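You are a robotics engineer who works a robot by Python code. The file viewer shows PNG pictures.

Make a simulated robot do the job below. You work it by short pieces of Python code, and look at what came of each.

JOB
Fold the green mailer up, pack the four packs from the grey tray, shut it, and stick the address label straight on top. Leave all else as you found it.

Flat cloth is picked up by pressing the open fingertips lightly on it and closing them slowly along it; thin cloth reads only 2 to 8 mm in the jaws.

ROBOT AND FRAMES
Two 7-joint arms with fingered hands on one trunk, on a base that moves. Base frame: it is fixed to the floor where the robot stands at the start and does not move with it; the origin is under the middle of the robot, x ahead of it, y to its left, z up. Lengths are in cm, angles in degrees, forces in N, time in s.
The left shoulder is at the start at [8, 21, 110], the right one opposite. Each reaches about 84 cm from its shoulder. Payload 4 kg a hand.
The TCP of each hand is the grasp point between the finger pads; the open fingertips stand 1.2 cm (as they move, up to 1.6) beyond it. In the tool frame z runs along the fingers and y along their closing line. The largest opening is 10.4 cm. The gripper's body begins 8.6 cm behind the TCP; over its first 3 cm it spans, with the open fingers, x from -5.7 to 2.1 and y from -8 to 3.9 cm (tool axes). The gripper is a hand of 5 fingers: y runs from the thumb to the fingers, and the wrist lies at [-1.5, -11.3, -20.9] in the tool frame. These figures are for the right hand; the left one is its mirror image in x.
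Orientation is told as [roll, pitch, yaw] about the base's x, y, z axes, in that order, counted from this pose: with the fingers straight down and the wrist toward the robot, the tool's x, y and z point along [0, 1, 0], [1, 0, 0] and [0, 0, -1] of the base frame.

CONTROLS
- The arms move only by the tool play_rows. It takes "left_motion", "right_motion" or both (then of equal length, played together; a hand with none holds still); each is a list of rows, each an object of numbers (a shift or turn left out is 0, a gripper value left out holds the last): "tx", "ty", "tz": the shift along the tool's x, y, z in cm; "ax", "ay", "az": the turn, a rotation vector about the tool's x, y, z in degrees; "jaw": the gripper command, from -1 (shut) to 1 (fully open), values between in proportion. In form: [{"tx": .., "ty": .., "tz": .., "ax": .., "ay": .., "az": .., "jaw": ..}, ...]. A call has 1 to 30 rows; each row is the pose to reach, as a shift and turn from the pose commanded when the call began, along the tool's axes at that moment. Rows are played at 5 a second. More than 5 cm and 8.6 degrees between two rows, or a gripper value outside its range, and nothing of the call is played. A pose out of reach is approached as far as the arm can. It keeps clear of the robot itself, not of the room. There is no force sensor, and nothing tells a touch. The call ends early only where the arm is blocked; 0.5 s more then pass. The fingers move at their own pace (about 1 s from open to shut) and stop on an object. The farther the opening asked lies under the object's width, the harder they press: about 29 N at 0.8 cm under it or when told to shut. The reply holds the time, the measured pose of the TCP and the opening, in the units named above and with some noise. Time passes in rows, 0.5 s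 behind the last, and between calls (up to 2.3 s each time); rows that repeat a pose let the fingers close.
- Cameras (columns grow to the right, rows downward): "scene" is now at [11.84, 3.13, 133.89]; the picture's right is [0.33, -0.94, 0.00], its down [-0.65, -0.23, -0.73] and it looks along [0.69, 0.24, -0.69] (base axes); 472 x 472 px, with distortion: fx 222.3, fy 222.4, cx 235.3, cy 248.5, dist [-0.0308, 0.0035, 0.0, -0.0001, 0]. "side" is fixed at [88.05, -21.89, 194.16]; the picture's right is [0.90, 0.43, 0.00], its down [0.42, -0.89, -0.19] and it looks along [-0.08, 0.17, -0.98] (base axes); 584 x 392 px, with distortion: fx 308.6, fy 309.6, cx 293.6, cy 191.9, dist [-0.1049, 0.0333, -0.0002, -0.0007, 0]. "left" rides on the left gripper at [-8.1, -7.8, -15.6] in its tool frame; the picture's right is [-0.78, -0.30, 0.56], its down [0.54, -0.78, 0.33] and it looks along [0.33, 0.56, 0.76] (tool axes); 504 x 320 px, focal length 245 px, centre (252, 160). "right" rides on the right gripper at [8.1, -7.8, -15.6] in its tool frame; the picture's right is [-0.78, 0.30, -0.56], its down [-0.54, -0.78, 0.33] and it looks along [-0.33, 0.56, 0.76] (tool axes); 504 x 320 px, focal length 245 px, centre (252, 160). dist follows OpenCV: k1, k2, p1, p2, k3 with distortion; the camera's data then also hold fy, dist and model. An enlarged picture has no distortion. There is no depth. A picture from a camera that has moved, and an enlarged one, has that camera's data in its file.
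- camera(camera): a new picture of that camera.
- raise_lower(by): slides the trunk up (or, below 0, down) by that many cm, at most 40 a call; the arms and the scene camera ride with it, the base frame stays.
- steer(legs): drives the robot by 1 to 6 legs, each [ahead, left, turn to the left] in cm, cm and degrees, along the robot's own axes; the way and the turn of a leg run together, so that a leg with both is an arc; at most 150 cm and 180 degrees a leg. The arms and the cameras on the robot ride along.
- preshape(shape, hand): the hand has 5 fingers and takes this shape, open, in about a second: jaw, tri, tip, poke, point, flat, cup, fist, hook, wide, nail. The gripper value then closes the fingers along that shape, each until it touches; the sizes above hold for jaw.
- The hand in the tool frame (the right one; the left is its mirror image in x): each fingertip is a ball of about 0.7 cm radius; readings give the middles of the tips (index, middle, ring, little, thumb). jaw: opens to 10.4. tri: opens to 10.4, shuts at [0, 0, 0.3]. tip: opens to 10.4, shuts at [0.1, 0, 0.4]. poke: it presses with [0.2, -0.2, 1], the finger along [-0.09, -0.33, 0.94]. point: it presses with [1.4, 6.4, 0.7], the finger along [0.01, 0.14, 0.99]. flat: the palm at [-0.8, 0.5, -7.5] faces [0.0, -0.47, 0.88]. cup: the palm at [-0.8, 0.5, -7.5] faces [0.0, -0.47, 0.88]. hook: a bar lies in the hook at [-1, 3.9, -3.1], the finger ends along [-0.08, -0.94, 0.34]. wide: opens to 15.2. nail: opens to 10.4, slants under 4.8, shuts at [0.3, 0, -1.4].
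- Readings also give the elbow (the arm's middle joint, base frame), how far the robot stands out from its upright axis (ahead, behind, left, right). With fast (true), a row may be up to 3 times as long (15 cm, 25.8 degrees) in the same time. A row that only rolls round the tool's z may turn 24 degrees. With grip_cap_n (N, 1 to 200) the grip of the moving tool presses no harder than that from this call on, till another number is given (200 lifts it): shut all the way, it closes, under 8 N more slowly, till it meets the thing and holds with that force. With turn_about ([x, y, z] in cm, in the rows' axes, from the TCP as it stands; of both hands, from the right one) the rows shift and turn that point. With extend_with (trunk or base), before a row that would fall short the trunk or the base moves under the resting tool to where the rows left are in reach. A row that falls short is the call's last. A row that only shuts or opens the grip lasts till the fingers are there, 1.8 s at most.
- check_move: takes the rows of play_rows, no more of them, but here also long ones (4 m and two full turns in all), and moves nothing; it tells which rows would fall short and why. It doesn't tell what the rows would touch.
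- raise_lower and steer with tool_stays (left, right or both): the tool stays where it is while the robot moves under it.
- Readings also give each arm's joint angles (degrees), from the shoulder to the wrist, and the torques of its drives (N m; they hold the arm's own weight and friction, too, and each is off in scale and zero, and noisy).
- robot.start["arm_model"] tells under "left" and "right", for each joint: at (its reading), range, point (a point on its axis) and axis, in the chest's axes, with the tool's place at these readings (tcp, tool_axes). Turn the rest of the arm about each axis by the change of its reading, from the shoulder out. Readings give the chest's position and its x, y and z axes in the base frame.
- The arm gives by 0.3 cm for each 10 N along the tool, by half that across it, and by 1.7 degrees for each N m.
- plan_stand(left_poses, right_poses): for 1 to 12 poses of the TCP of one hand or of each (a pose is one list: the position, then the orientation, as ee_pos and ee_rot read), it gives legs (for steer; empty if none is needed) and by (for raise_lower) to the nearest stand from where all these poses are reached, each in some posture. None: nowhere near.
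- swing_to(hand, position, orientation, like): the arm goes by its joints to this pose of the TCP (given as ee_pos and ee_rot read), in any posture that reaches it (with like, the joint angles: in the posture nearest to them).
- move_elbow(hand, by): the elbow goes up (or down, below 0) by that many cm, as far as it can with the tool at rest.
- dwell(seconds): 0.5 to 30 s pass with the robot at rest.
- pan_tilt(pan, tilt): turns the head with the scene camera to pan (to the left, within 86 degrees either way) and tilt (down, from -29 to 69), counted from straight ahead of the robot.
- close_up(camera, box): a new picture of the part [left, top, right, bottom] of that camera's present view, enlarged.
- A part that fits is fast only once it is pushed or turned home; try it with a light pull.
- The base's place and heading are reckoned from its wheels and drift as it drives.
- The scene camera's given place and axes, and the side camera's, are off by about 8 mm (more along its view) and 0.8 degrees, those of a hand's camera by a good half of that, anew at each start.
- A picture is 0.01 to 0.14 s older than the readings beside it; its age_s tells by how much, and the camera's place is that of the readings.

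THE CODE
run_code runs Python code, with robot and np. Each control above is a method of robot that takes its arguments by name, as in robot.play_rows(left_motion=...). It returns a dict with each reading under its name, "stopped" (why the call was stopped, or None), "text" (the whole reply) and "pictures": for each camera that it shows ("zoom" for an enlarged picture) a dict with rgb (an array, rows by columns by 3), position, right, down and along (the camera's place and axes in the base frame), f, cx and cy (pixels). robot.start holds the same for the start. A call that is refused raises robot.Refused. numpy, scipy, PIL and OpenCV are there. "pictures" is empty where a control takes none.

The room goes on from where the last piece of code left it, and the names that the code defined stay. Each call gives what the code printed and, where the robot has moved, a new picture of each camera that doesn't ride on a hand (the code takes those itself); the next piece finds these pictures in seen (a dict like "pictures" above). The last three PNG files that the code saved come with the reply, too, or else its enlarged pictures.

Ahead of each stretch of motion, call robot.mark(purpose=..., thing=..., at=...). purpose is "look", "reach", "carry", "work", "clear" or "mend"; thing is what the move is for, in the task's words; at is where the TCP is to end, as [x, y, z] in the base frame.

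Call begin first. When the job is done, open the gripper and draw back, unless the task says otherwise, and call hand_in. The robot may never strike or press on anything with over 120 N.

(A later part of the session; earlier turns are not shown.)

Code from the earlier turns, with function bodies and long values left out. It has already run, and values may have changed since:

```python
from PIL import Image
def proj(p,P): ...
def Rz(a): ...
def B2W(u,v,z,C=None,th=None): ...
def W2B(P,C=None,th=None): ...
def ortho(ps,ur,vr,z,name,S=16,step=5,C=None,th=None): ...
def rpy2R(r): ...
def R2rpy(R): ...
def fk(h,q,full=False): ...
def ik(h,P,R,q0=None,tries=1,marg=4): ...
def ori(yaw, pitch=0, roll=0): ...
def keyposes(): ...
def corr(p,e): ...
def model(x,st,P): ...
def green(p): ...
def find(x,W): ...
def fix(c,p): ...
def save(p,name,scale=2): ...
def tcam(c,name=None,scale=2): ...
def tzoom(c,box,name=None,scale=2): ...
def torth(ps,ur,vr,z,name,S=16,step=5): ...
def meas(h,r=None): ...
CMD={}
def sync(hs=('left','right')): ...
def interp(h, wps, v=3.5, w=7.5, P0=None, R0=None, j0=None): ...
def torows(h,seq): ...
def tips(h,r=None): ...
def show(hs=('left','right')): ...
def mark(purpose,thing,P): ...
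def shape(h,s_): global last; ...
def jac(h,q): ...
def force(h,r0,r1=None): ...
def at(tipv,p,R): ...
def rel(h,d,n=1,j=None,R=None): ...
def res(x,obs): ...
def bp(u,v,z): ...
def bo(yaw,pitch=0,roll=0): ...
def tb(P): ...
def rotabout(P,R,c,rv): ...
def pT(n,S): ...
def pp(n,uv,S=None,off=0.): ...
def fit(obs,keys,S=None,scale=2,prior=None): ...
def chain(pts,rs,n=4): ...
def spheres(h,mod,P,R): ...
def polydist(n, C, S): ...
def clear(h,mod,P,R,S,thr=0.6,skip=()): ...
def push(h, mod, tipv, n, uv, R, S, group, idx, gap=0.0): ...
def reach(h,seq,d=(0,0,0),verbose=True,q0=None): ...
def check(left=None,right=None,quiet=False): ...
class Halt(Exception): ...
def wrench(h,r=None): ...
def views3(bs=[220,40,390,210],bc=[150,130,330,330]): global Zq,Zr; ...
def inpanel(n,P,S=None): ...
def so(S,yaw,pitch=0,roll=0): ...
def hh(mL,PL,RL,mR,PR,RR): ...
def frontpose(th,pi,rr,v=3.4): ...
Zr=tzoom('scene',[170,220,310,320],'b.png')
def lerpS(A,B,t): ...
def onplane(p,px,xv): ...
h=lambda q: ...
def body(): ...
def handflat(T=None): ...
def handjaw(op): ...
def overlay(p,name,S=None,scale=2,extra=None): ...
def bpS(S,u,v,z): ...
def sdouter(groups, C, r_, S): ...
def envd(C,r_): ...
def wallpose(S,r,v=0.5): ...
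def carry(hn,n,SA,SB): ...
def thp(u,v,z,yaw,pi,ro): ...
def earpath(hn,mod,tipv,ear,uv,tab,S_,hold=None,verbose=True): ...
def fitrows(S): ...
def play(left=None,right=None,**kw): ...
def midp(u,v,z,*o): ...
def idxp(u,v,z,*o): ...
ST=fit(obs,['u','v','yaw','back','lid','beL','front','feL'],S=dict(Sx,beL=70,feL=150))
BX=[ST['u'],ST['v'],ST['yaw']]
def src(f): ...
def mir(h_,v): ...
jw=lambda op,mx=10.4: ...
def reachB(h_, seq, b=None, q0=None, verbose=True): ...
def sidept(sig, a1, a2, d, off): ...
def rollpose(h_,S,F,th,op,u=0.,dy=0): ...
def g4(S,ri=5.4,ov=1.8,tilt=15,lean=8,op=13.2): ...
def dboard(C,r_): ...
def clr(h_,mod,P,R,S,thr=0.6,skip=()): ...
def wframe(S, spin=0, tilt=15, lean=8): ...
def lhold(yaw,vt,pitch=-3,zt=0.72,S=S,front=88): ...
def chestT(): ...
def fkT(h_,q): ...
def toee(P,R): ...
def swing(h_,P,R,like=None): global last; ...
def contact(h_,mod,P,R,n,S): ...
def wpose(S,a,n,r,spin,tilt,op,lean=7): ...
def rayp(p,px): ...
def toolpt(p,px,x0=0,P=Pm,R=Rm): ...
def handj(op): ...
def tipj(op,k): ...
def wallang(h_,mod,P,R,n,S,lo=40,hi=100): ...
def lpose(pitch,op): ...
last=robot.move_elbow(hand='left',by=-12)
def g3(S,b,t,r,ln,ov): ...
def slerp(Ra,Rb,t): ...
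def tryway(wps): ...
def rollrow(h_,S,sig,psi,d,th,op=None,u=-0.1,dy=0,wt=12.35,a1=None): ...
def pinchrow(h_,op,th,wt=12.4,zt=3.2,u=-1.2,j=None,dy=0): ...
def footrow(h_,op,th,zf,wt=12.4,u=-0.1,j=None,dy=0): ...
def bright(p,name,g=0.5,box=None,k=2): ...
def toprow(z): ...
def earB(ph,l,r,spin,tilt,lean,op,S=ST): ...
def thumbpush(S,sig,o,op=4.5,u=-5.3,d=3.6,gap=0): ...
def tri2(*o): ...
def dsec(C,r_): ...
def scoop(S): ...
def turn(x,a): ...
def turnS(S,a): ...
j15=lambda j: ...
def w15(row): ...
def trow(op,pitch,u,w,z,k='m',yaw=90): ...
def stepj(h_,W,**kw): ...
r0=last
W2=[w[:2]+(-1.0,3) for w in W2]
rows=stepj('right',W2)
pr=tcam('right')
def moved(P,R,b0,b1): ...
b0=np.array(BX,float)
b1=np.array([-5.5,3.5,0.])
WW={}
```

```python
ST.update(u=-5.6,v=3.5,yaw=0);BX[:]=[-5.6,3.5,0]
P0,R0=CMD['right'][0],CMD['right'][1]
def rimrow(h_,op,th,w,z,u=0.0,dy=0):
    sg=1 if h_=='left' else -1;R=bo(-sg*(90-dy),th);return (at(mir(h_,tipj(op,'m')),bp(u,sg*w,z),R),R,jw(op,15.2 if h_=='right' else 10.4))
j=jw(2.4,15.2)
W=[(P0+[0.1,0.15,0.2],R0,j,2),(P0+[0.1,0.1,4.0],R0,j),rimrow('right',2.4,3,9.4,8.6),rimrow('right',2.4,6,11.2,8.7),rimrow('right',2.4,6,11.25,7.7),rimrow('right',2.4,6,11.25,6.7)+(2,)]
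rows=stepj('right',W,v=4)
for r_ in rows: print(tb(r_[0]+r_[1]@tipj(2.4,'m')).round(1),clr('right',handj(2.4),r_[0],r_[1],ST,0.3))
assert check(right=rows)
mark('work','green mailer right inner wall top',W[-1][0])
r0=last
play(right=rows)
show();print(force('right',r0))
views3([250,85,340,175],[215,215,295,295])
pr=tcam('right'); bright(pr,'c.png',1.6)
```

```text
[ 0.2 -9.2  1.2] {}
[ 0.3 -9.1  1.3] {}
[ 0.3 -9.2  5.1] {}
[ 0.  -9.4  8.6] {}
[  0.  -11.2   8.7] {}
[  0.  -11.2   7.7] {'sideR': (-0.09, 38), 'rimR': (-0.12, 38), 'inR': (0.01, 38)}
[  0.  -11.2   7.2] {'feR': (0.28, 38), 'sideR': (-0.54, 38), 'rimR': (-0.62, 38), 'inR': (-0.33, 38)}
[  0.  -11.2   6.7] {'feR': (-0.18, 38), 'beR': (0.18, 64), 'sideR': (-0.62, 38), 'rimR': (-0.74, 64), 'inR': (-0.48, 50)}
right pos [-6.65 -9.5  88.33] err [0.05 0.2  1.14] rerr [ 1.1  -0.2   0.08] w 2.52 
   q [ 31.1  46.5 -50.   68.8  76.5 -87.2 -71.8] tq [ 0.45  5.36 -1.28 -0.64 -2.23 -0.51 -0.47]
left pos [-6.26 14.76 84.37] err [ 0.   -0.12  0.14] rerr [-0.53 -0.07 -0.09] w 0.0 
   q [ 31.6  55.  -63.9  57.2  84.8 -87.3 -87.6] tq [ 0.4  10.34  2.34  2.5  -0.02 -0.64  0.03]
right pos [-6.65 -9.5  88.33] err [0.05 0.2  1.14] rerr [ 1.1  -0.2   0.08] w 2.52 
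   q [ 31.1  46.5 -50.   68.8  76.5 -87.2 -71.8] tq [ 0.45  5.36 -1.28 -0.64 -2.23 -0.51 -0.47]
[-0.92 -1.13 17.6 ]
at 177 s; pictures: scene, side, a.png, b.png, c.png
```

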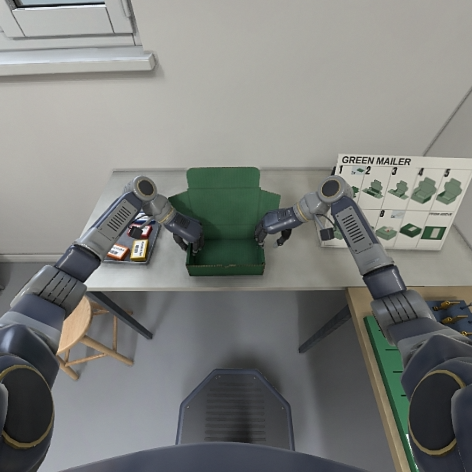

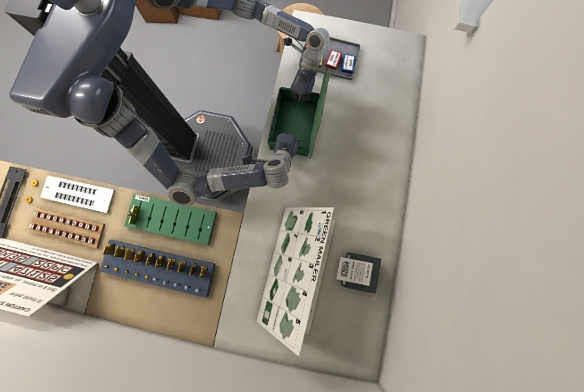

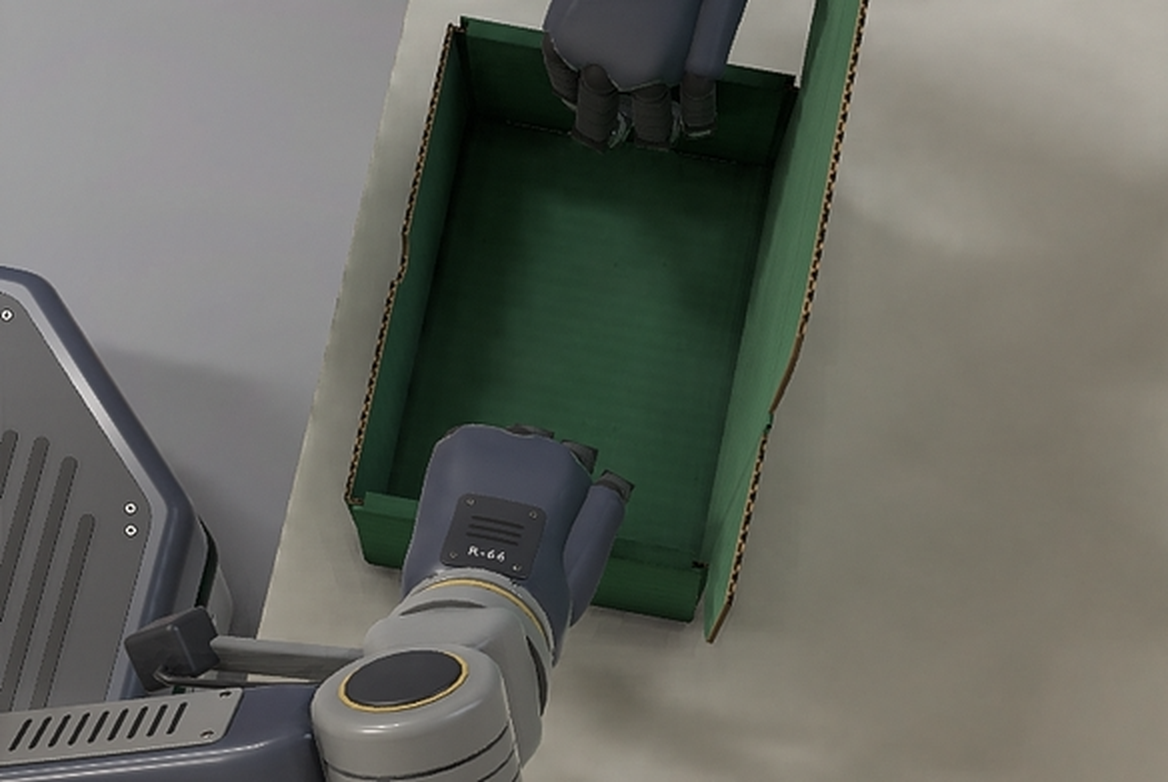

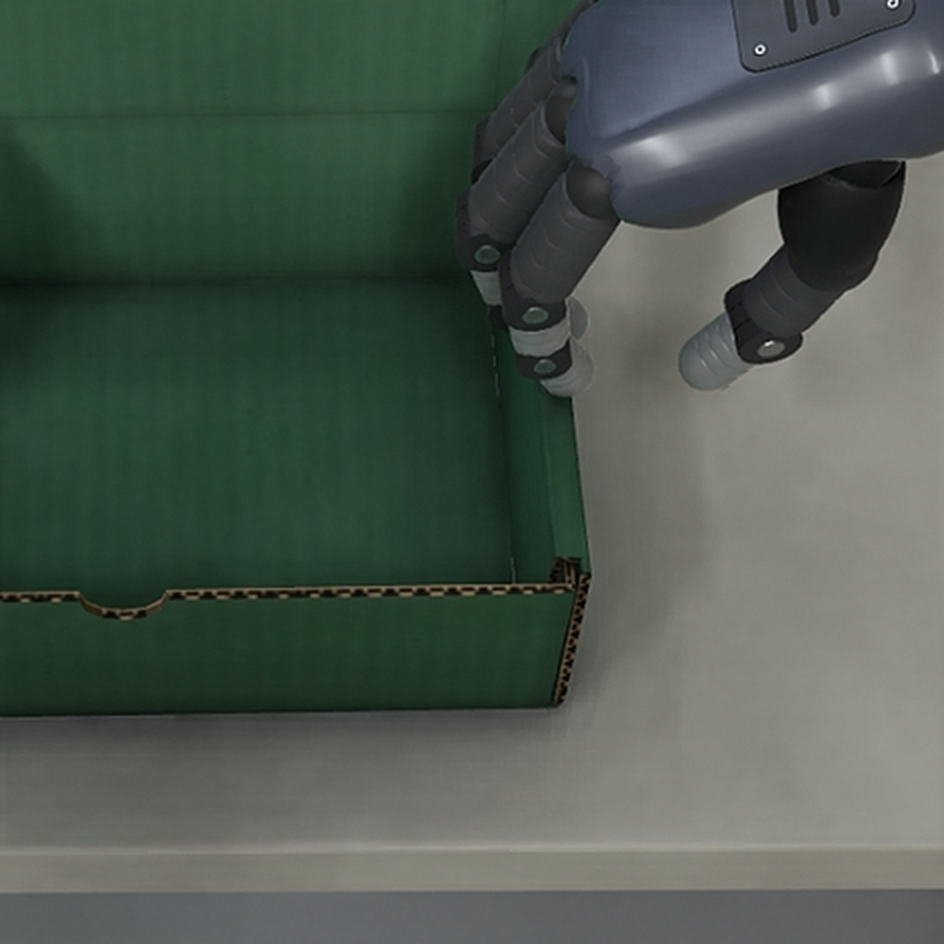

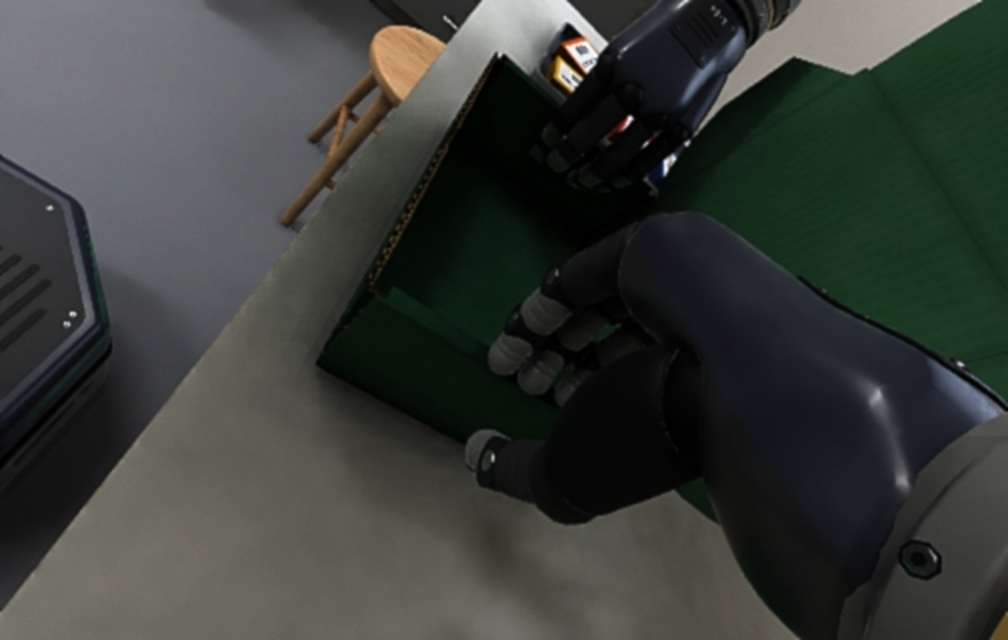

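```python
def crop(p,box,name,s=3,g=1.8):
    a=np.clip(p['rgb'].astype(float)*g,0,255).astype(np.uint8);im=Image.fromarray(a).crop(box);im=im.resize((im.width*s,im.height*s),Image.LANCZOS)
    if name: im.save(name)
    return im
Z1=tzoom('scene',[220,220,290,290]);print(Z1['rgb'].shape)
Z2=tzoom('scene',[165,220,235,290])
i1=crop(Z1,(180,110,330,400),None,3,2.2);i2=crop(Z2,(130,110,280,400),None,3,2.2)
im=Image.new('RGB',(900,870));im.paste(i2,(0,0));im.paste(i1,(450,0));im.save('a.png')
Z3=tzoom('side',[270,85,330,125]);bright(Z3,'b.png',2.5)
pl=tcam('left');bright(pl,'c.png',2.0)
```

```text
(472, 472, 3)
at 177 s; pictures: a.png, b.png, c.png
```

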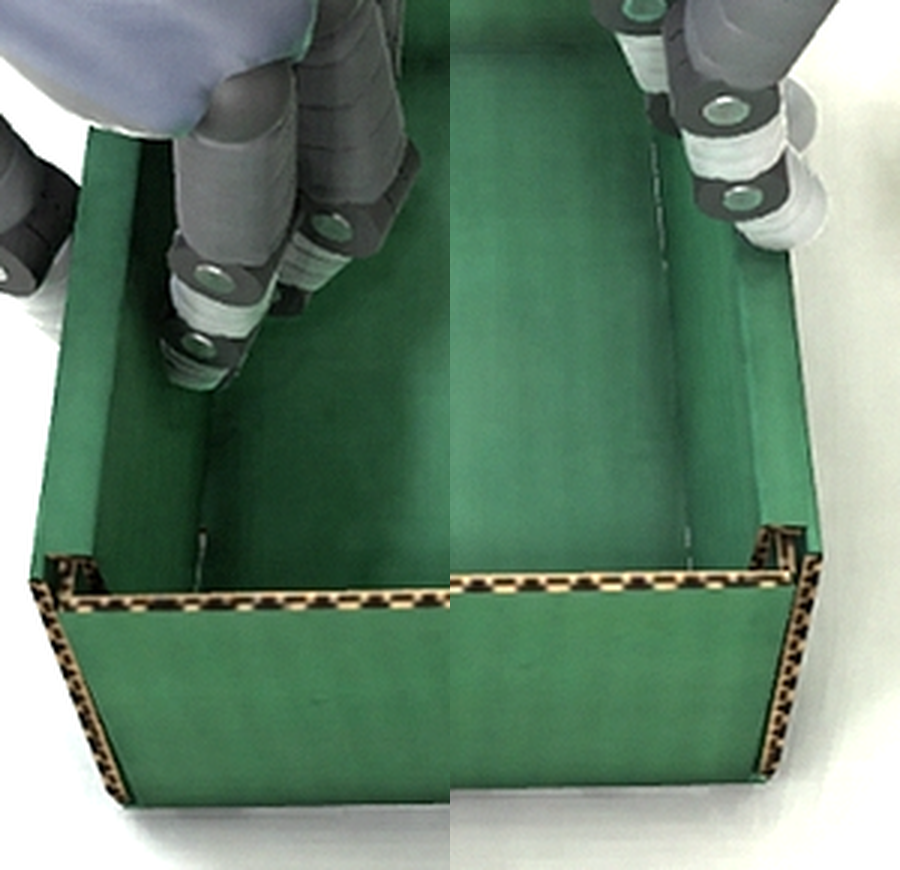

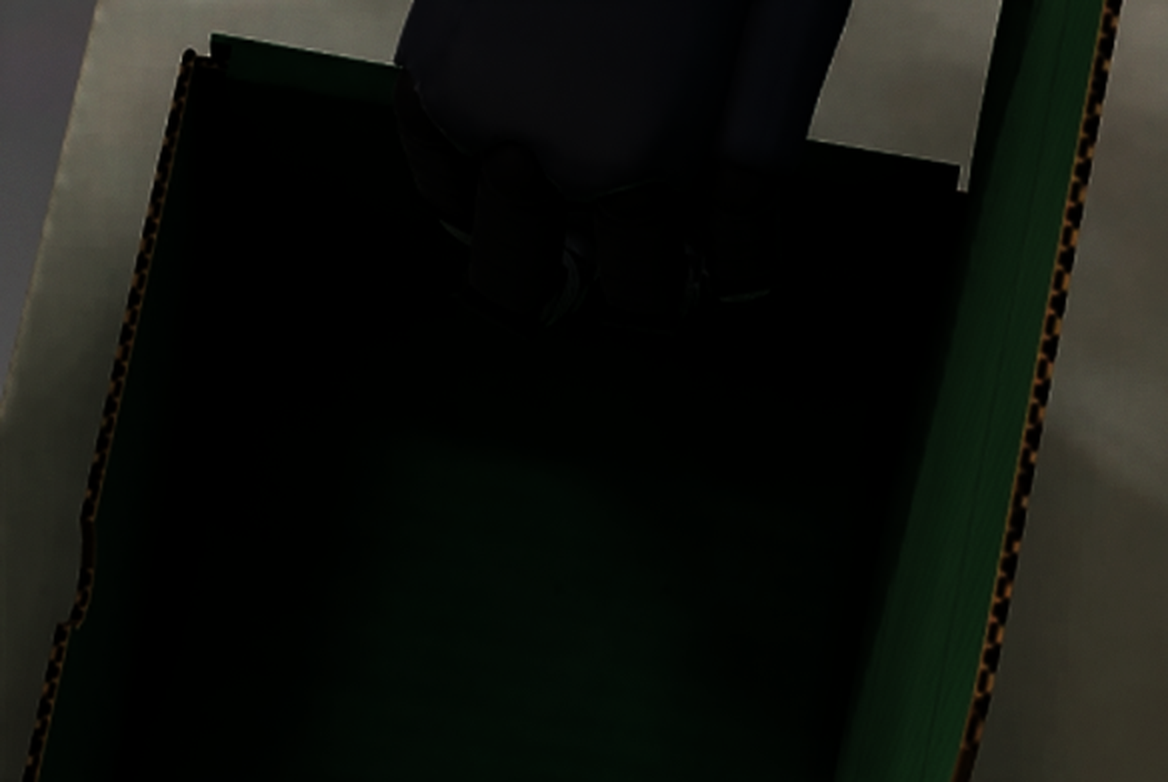

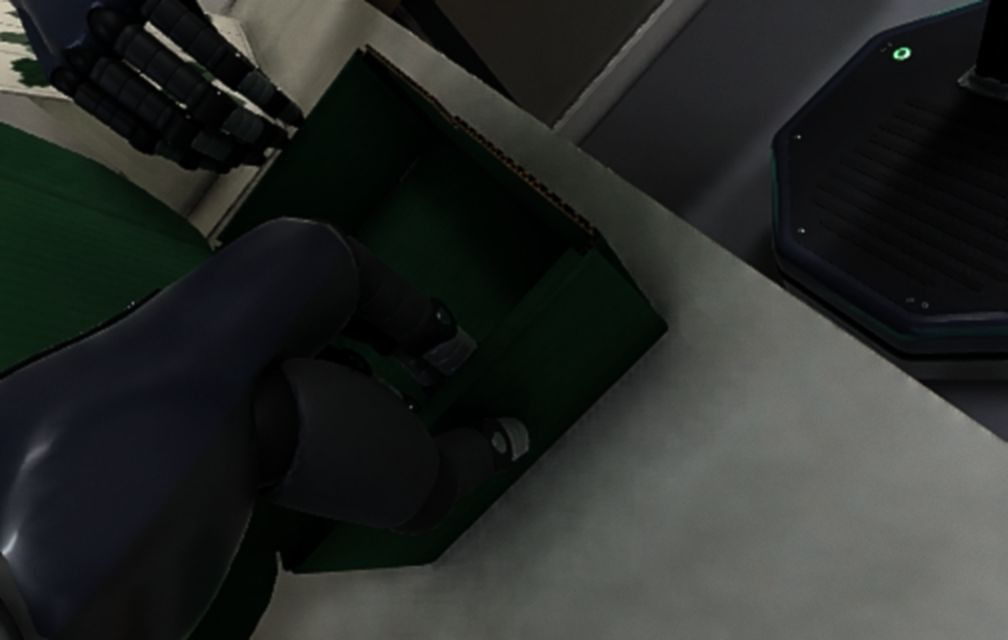

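```python
Z4=tzoom('left',[160,55,250,115]);bright(Z4,'a.png',0.5)
bright(Z3,'b.png',0.5)
print([k for k in last.keys()])
```

```text
['stopped', 'text', 'clock', 'left_ee_pos', 'left_ee_rot', 'left_gripper_width', 'left_shape', 'left_fingertips', 'left_joint angles', 'left_joint torques', 'left_elbow', 'right_ee_pos', 'right_ee_rot', 'right_gripper_width', 'right_shape', 'right_fingertips', 'right_joint angles', 'right_joint torques', 'right_elbow', "right joints allow a turn about the tool's z of", 'trunk travel left (down, up)', 'robot x, y, heading', 'stands out', 'chest position', 'chest axes', 'head pan, tilt', 'pictures']
at 177 s; pictures: a.png, b.png
```

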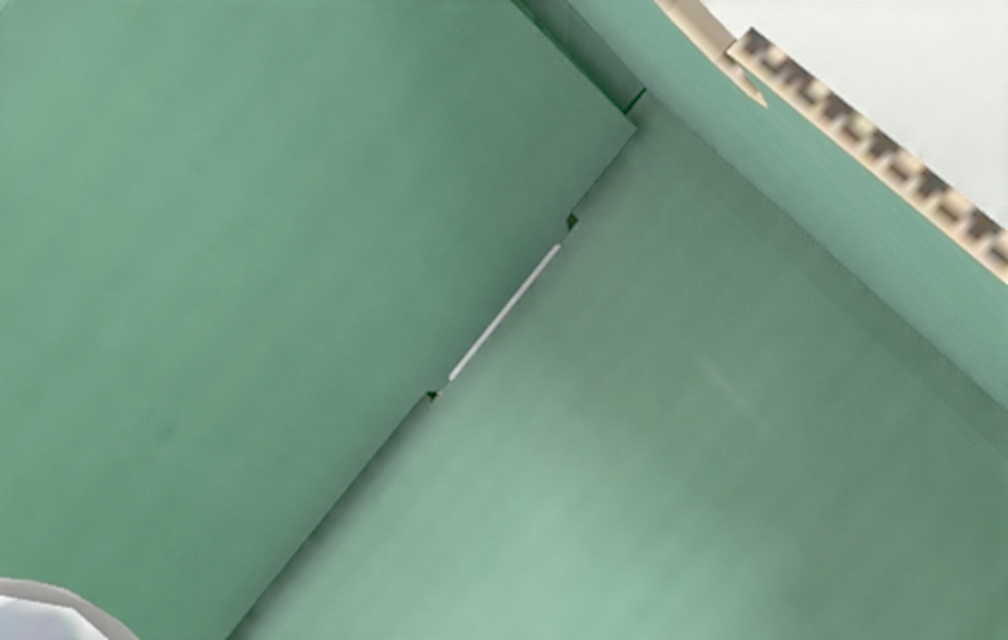

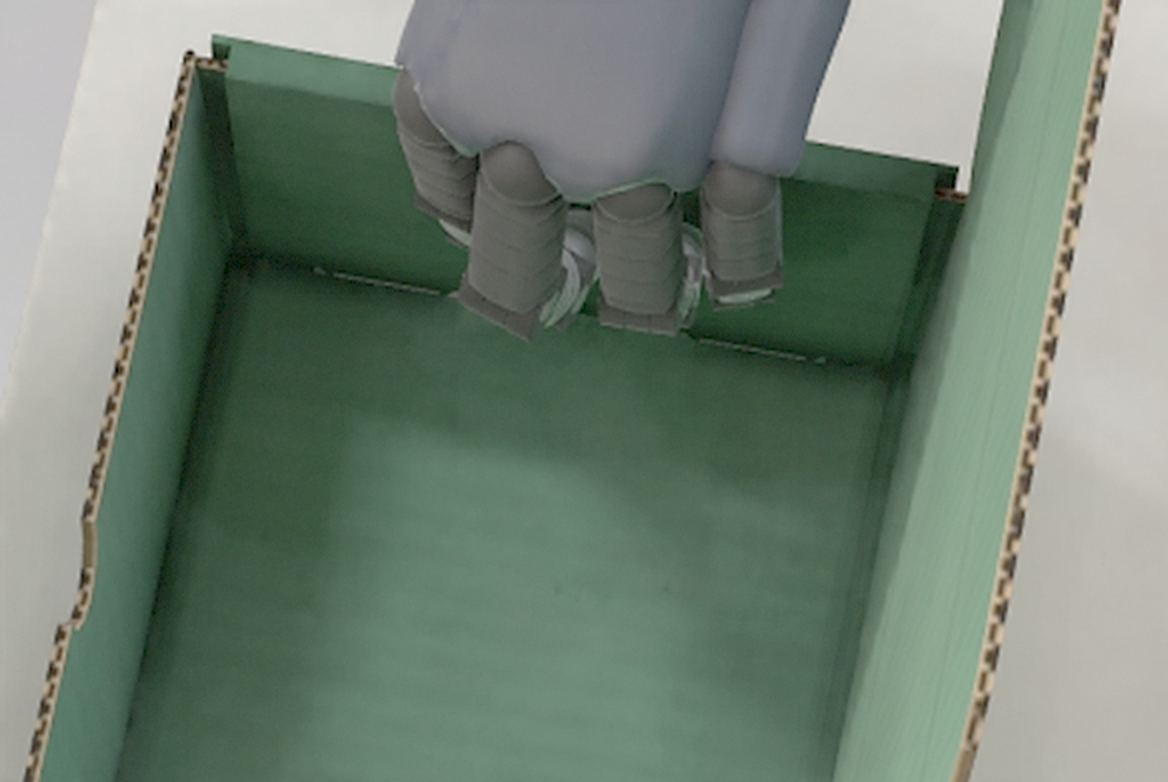

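```python
Z5=tzoom('right',[230,55,320,115]);bright(Z5,'a.png',0.5)
Z6=tzoom('side',[290,25,380,90]);bright(Z6,'b.png',0.9)
Z7=tzoom('scene',[95,200,175,280]);bright(Z7,'c.png',0.9)
```

```text
at 177 s; pictures: a.png, b.png, c.png
```

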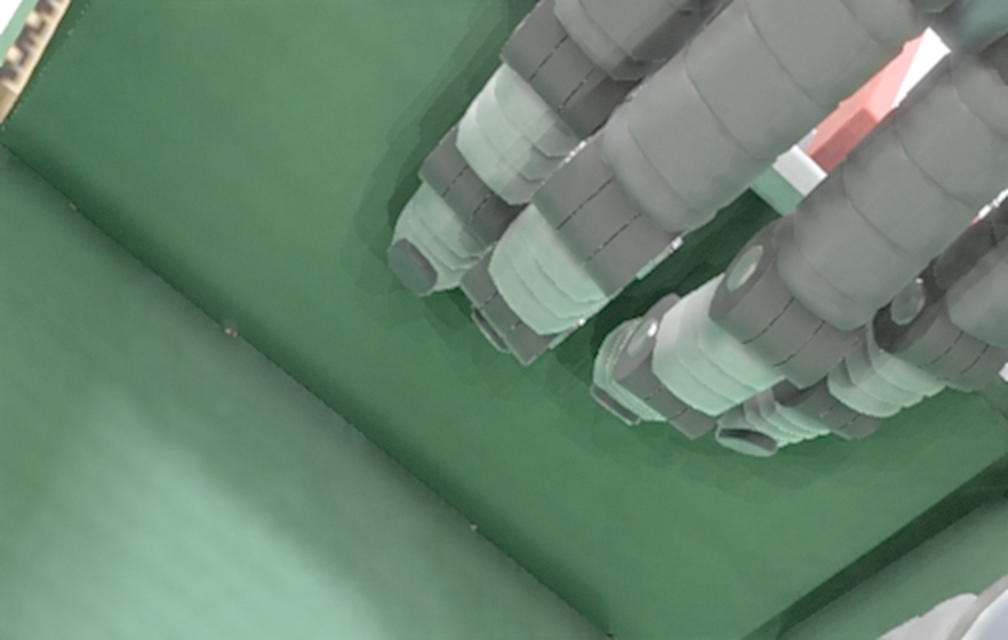

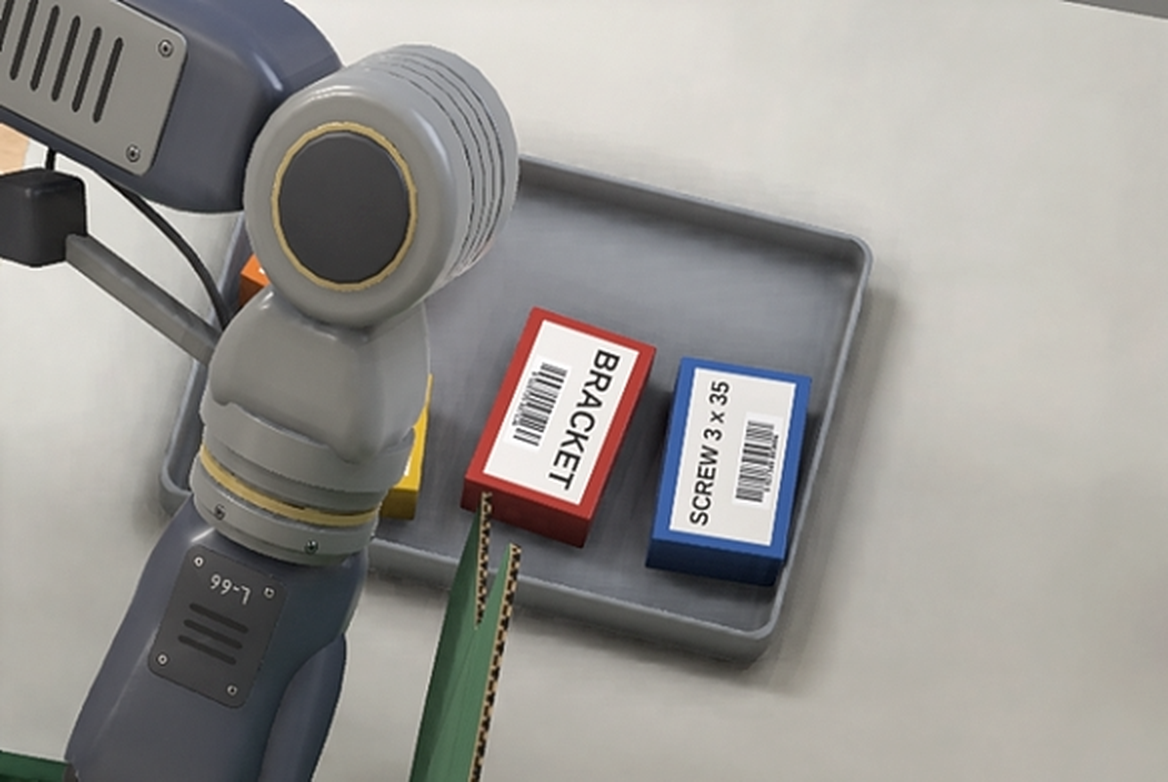

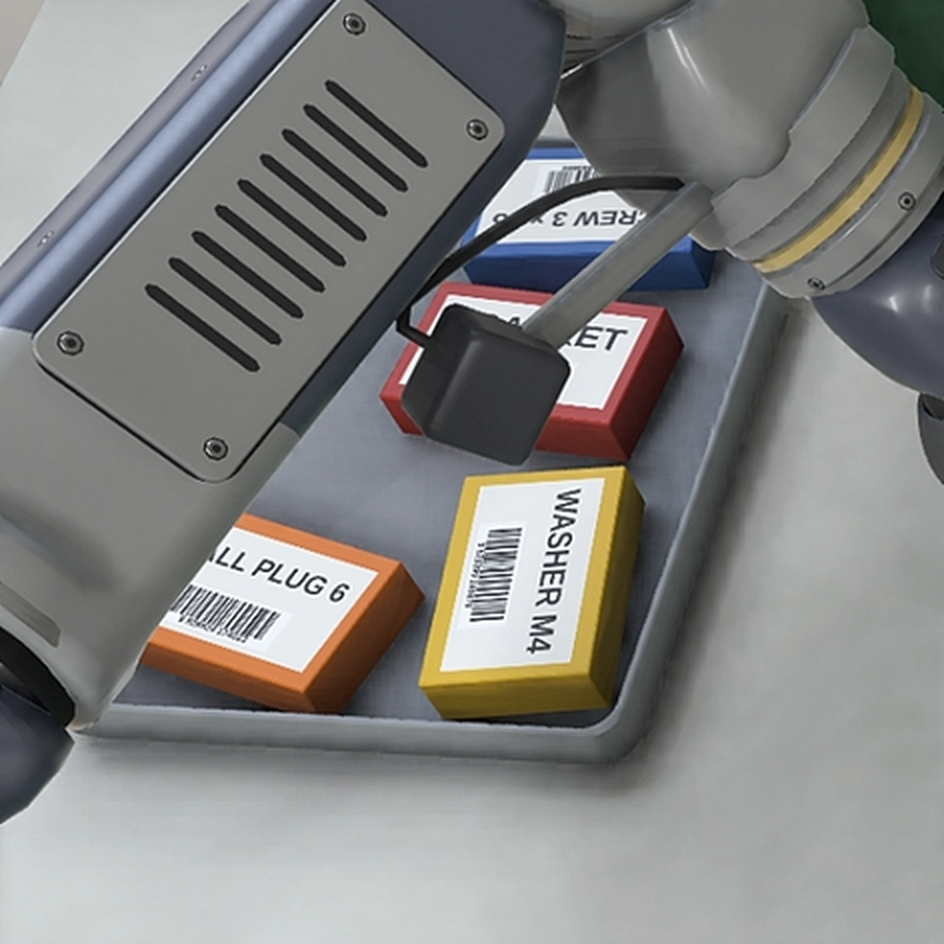

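```python
W=[rimrow('right',2.4,6,11.15,8.0),rimrow('right',2.4,6,10.85,8.0),rimrow('right',2.4,6,10.9,7.2),rimrow('right',2.4,6,10.95,6.6)+(2,)]
mark('work','green mailer right inner wall top',W[-1][0])
play(right=stepj('right',W))
show(['right']);print(force('right',r0))
Z4=tzoom('left',[160,55,250,115]);bright(Z4,'a.png',0.5)
Z1=tzoom('scene',[220,220,290,290]);bright(Z1,'b.png',0.7)
```

```text
right pos [-6.64 -9.42 88.33] err [ 0.06 -0.02  1.24] rerr [ 1.1  -0.3   0.07] w 2.4 
   q [ 30.5  46.4 -49.7  68.7  76.3 -87.1 -71.7] tq [-0.52  4.32 -2.05 -1.21 -2.25 -0.23 -0.51]
right pos [-6.64 -9.42 88.33] err [ 0.06 -0.02  1.24] rerr [ 1.1  -0.3   0.07] w 2.4 
   q [ 30.5  46.4 -49.7  68.7  76.3 -87.1 -71.7] tq [-0.52  4.32 -2.05 -1.21 -2.25 -0.23 -0.51]
[-2.1  -3.58 20.86]
at 178 s; pictures: scene, side, a.png, b.png
```

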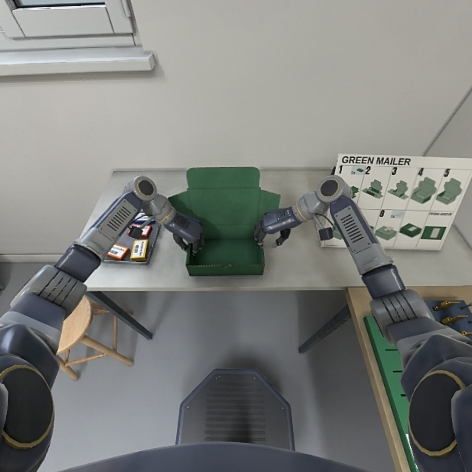

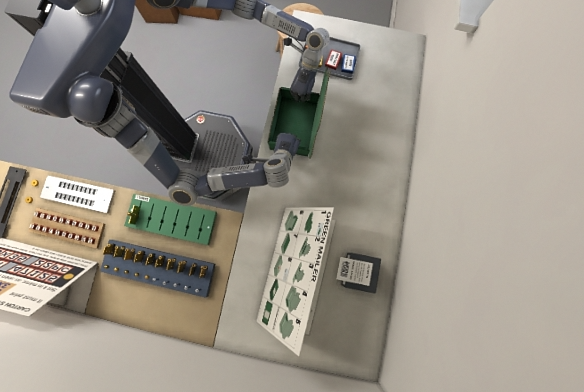

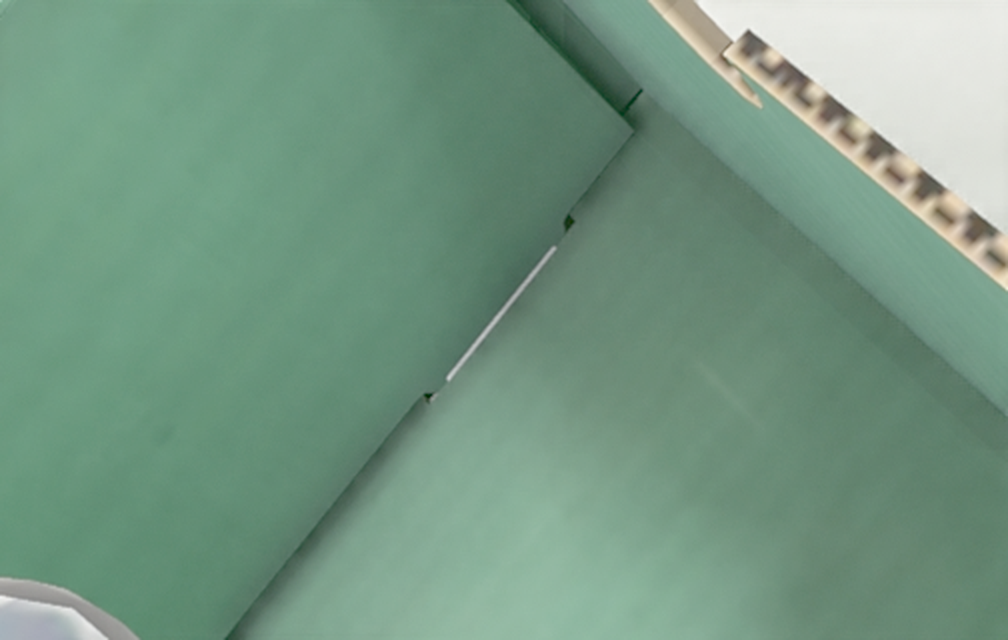

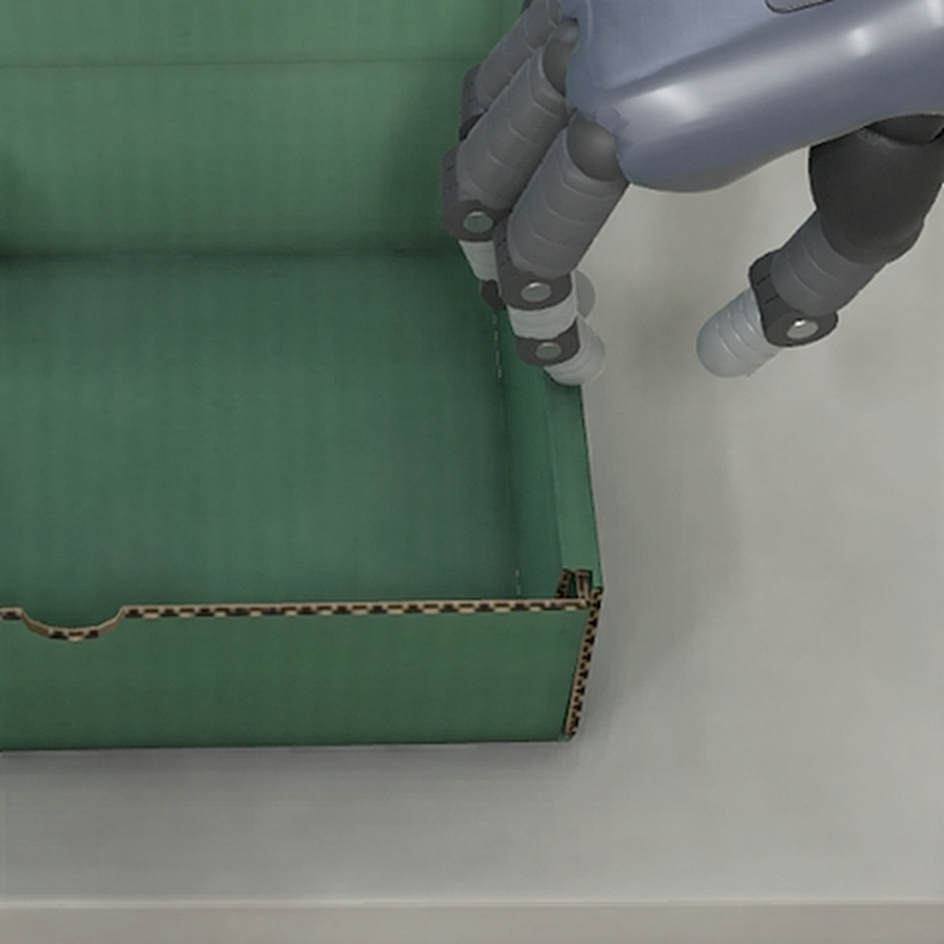

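```python
W=[rimrow('right',2.4,6,10.95,8.5)+(2,),rimrow('right',2.4,6,10.65,8.4)+(2,),rimrow('right',2.4,6,10.7,7.5),rimrow('right',2.4,6,10.8,6.6)+(2,)]
mark('work','green mailer right inner wall top',W[-1][0])
play(right=stepj('right',W))
show(['right']);print(force('right',r0))
Z4=tzoom('left',[160,55,250,115]);bright(Z4,'a.png',0.5)
Z1=tzoom('scene',[220,220,290,290]);bright(Z1,'b.png',0.7)
```

```text
right pos [-6.57 -9.02 88.09] err [0.13 0.23 1.  ] rerr [ 0.9  -0.59  0.23] w 2.41 
   q [ 29.9  46.1 -49.4  68.8  75.6 -86.9 -71.7] tq [ 1.44  5.87 -0.95 -1.15 -2.37 -0.68 -0.25]
right pos [-6.57 -9.02 88.09] err [0.13 0.23 1.  ] rerr [ 0.9  -0.59  0.23] w 2.41 
   q [ 29.9  46.1 -49.4  68.8  75.6 -86.9 -71.7] tq [ 1.44  5.87 -0.95 -1.15 -2.37 -0.68 -0.25]
[-0.86  1.14 17.19]
at 180 s; pictures: scene, side, a.png, b.png
```

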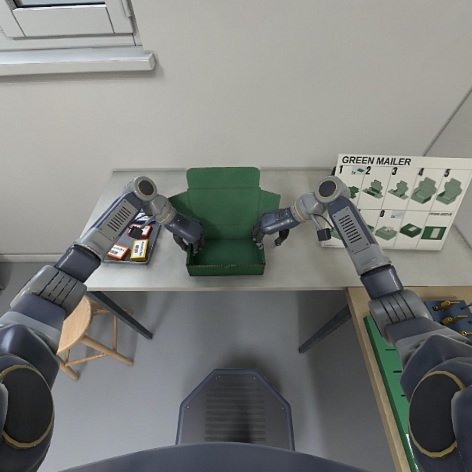

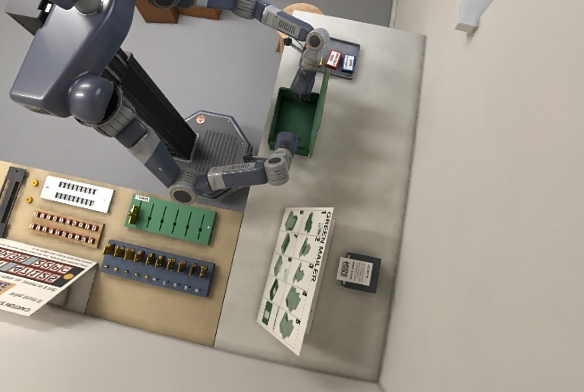

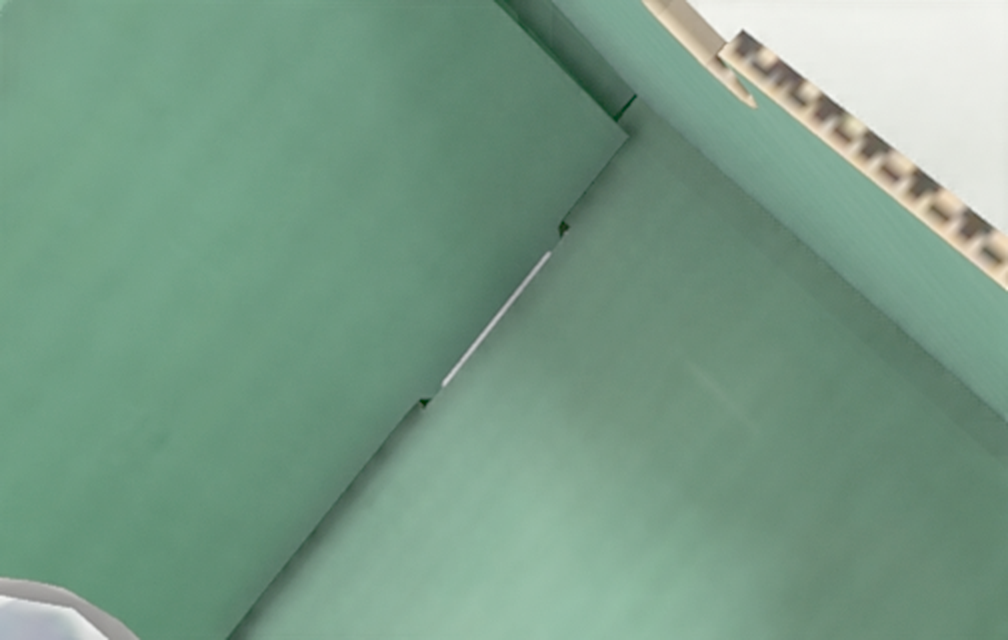

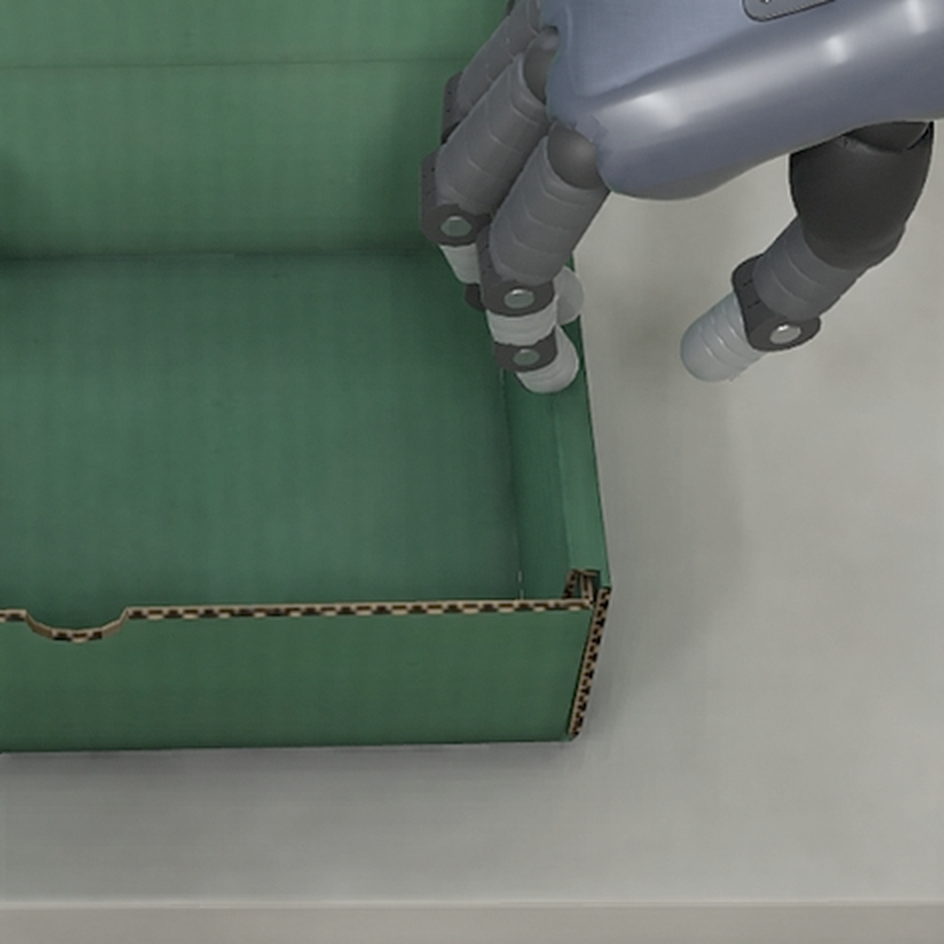

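```python
c0=bp(-3.85,-10.8,0)
pl=tcam('left');q=proj(pl,c0)[0];print(q,tb(pl['position']))
Z4=tzoom('left',[int(q[0])-42,int(q[1])-27,int(q[0])+42,int(q[1])+27])
def gam(p,g): return dict(p,rgb=(255*(p['rgb']/255.)**g).astype(np.uint8))
q=proj(Z4,c0)[0];print(q)
crop(gam(Z4,0.5),(int(q[0])-60,int(q[1])-65,int(q[0])+60,int(q[1])+65),'a.png',7,1.2)
c0=bp(-3.85,10.8,0);pr=tcam('right');q=proj(pr,c0)[0];print(q,tb(pr['position']))
Z5=tzoom('right',[int(q[0])-42,int(q[1])-27,int(q[0])+42,int(q[1])+27]);q=proj(Z5,c0)[0]
crop(gam(Z5,0.5),(int(q[0])-65,int(q[1])-60,int(q[0])+65,int(q[1])+60),'b.png',7,1.2)
overlay(gam(Z4,0.5),'c.png',ST)
```

```text
[203.89  84.59] [-7.6  20.95 19.14]
[257.28 163.46]
[239.54  82.02] [ -9.   -22.25  22.36]
at 180 s; pictures: a.png, b.png, c.png
```

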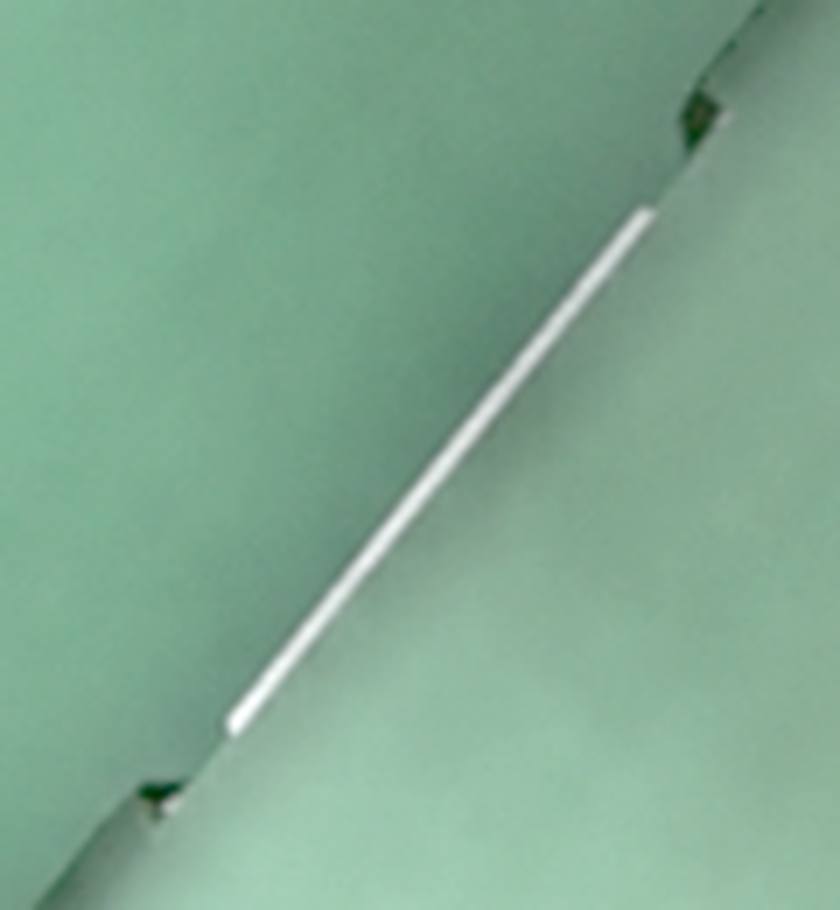

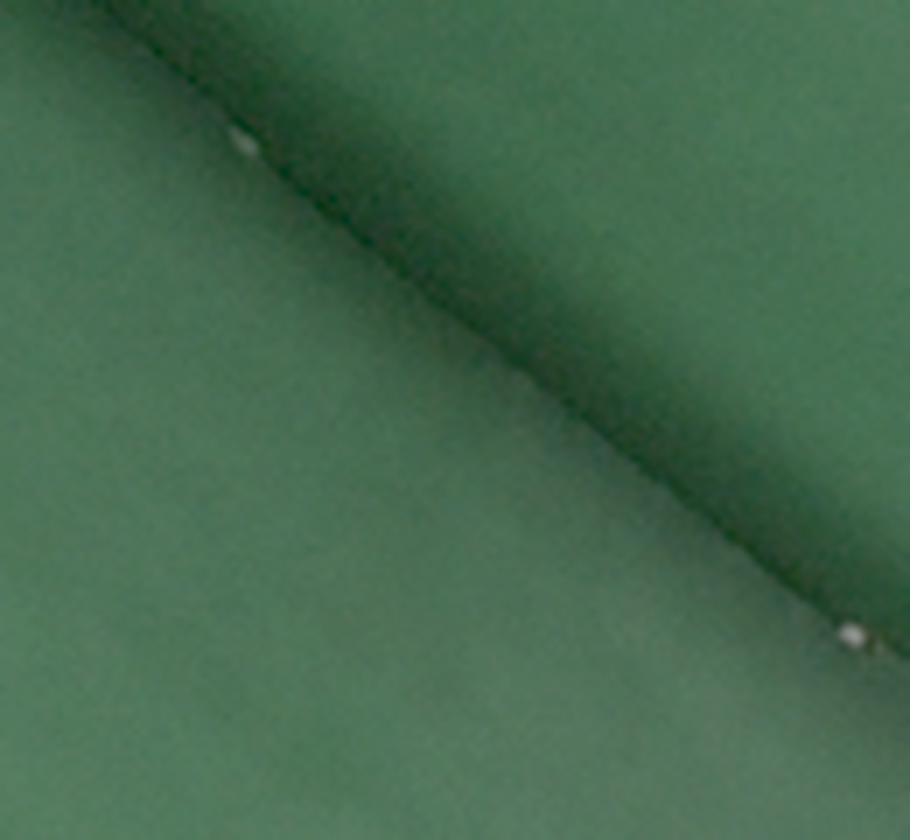

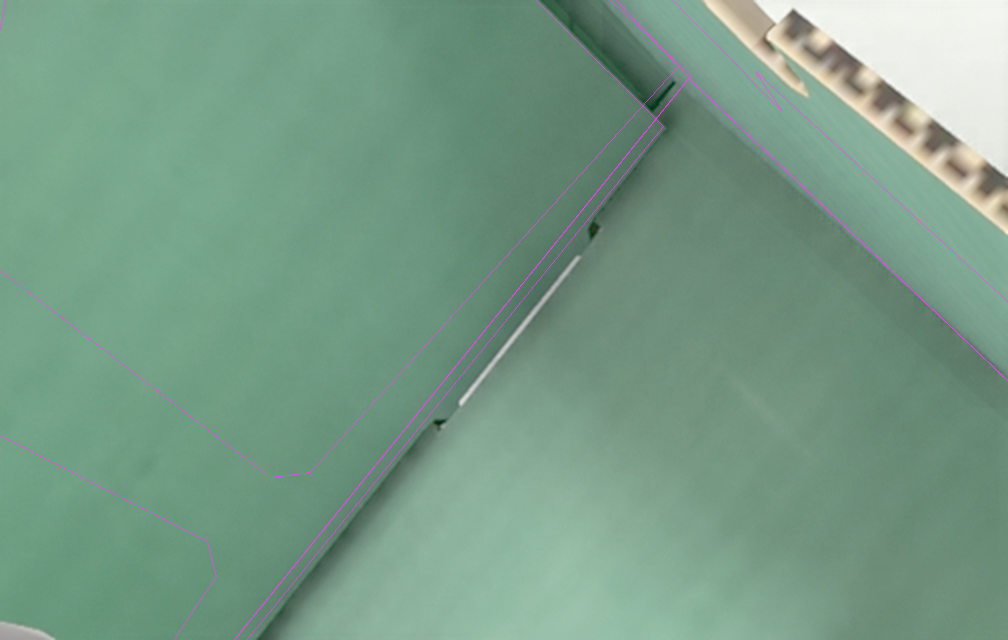

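```python
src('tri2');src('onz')
for a,b in [((590,517),(667,307)),((466,477),(615,427)),((657,346),(445,283)),((535,307),(379,393)),((583,547),(684,345)),((461,507),(628,458)),((431,376),(465,475)),((418,490),(625,465)),((413,520),(646,503))]:
    print(tri2((Z6,a),(Z7,b)))
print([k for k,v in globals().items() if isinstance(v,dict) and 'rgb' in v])
```

```text
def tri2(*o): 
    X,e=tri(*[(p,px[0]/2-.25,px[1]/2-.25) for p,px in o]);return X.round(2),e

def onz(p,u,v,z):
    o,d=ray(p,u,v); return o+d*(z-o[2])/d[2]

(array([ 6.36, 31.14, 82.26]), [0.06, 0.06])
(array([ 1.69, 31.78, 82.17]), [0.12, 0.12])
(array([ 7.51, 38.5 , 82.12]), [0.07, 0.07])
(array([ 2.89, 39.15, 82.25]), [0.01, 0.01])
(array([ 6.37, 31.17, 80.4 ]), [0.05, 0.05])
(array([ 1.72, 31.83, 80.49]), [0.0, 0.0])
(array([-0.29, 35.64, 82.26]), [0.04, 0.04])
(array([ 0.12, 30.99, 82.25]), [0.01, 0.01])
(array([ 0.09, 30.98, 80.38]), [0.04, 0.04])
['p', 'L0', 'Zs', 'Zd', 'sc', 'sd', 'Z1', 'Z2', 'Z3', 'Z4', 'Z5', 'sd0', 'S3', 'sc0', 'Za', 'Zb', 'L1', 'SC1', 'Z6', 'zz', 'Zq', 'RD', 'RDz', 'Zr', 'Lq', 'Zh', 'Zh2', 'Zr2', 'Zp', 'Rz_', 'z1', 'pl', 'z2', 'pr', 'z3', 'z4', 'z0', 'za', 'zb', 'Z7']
at 180 s; pictures: none, as the robot has not moved
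```

```python
c0=np.array([2,38,82.])
for k,v in list(globals().items()):
    if isinstance(v,dict) and 'rgb' in v:
        try:
            q=proj(v,c0)[0];H,Wd=v['rgb'].shape[:2];zz_=(c0-v['position'])@v['along']
            if 0<q[0]<Wd and 0<q[1]<H and zz_>0: print(k,q.round(),v['position'].round(1),round(v['f']/zz_,1))
        except Exception as e: print(k,e)
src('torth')
```

```text
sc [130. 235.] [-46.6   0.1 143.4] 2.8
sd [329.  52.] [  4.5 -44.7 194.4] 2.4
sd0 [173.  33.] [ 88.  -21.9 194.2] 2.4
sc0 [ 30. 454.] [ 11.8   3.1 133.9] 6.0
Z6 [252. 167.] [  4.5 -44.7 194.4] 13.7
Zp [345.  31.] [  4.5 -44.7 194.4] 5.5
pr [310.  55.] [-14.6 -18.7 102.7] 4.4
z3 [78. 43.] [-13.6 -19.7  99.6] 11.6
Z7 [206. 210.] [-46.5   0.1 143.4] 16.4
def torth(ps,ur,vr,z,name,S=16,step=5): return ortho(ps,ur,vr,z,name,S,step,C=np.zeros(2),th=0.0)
at 180 s; pictures: none, as the robot has not moved
```

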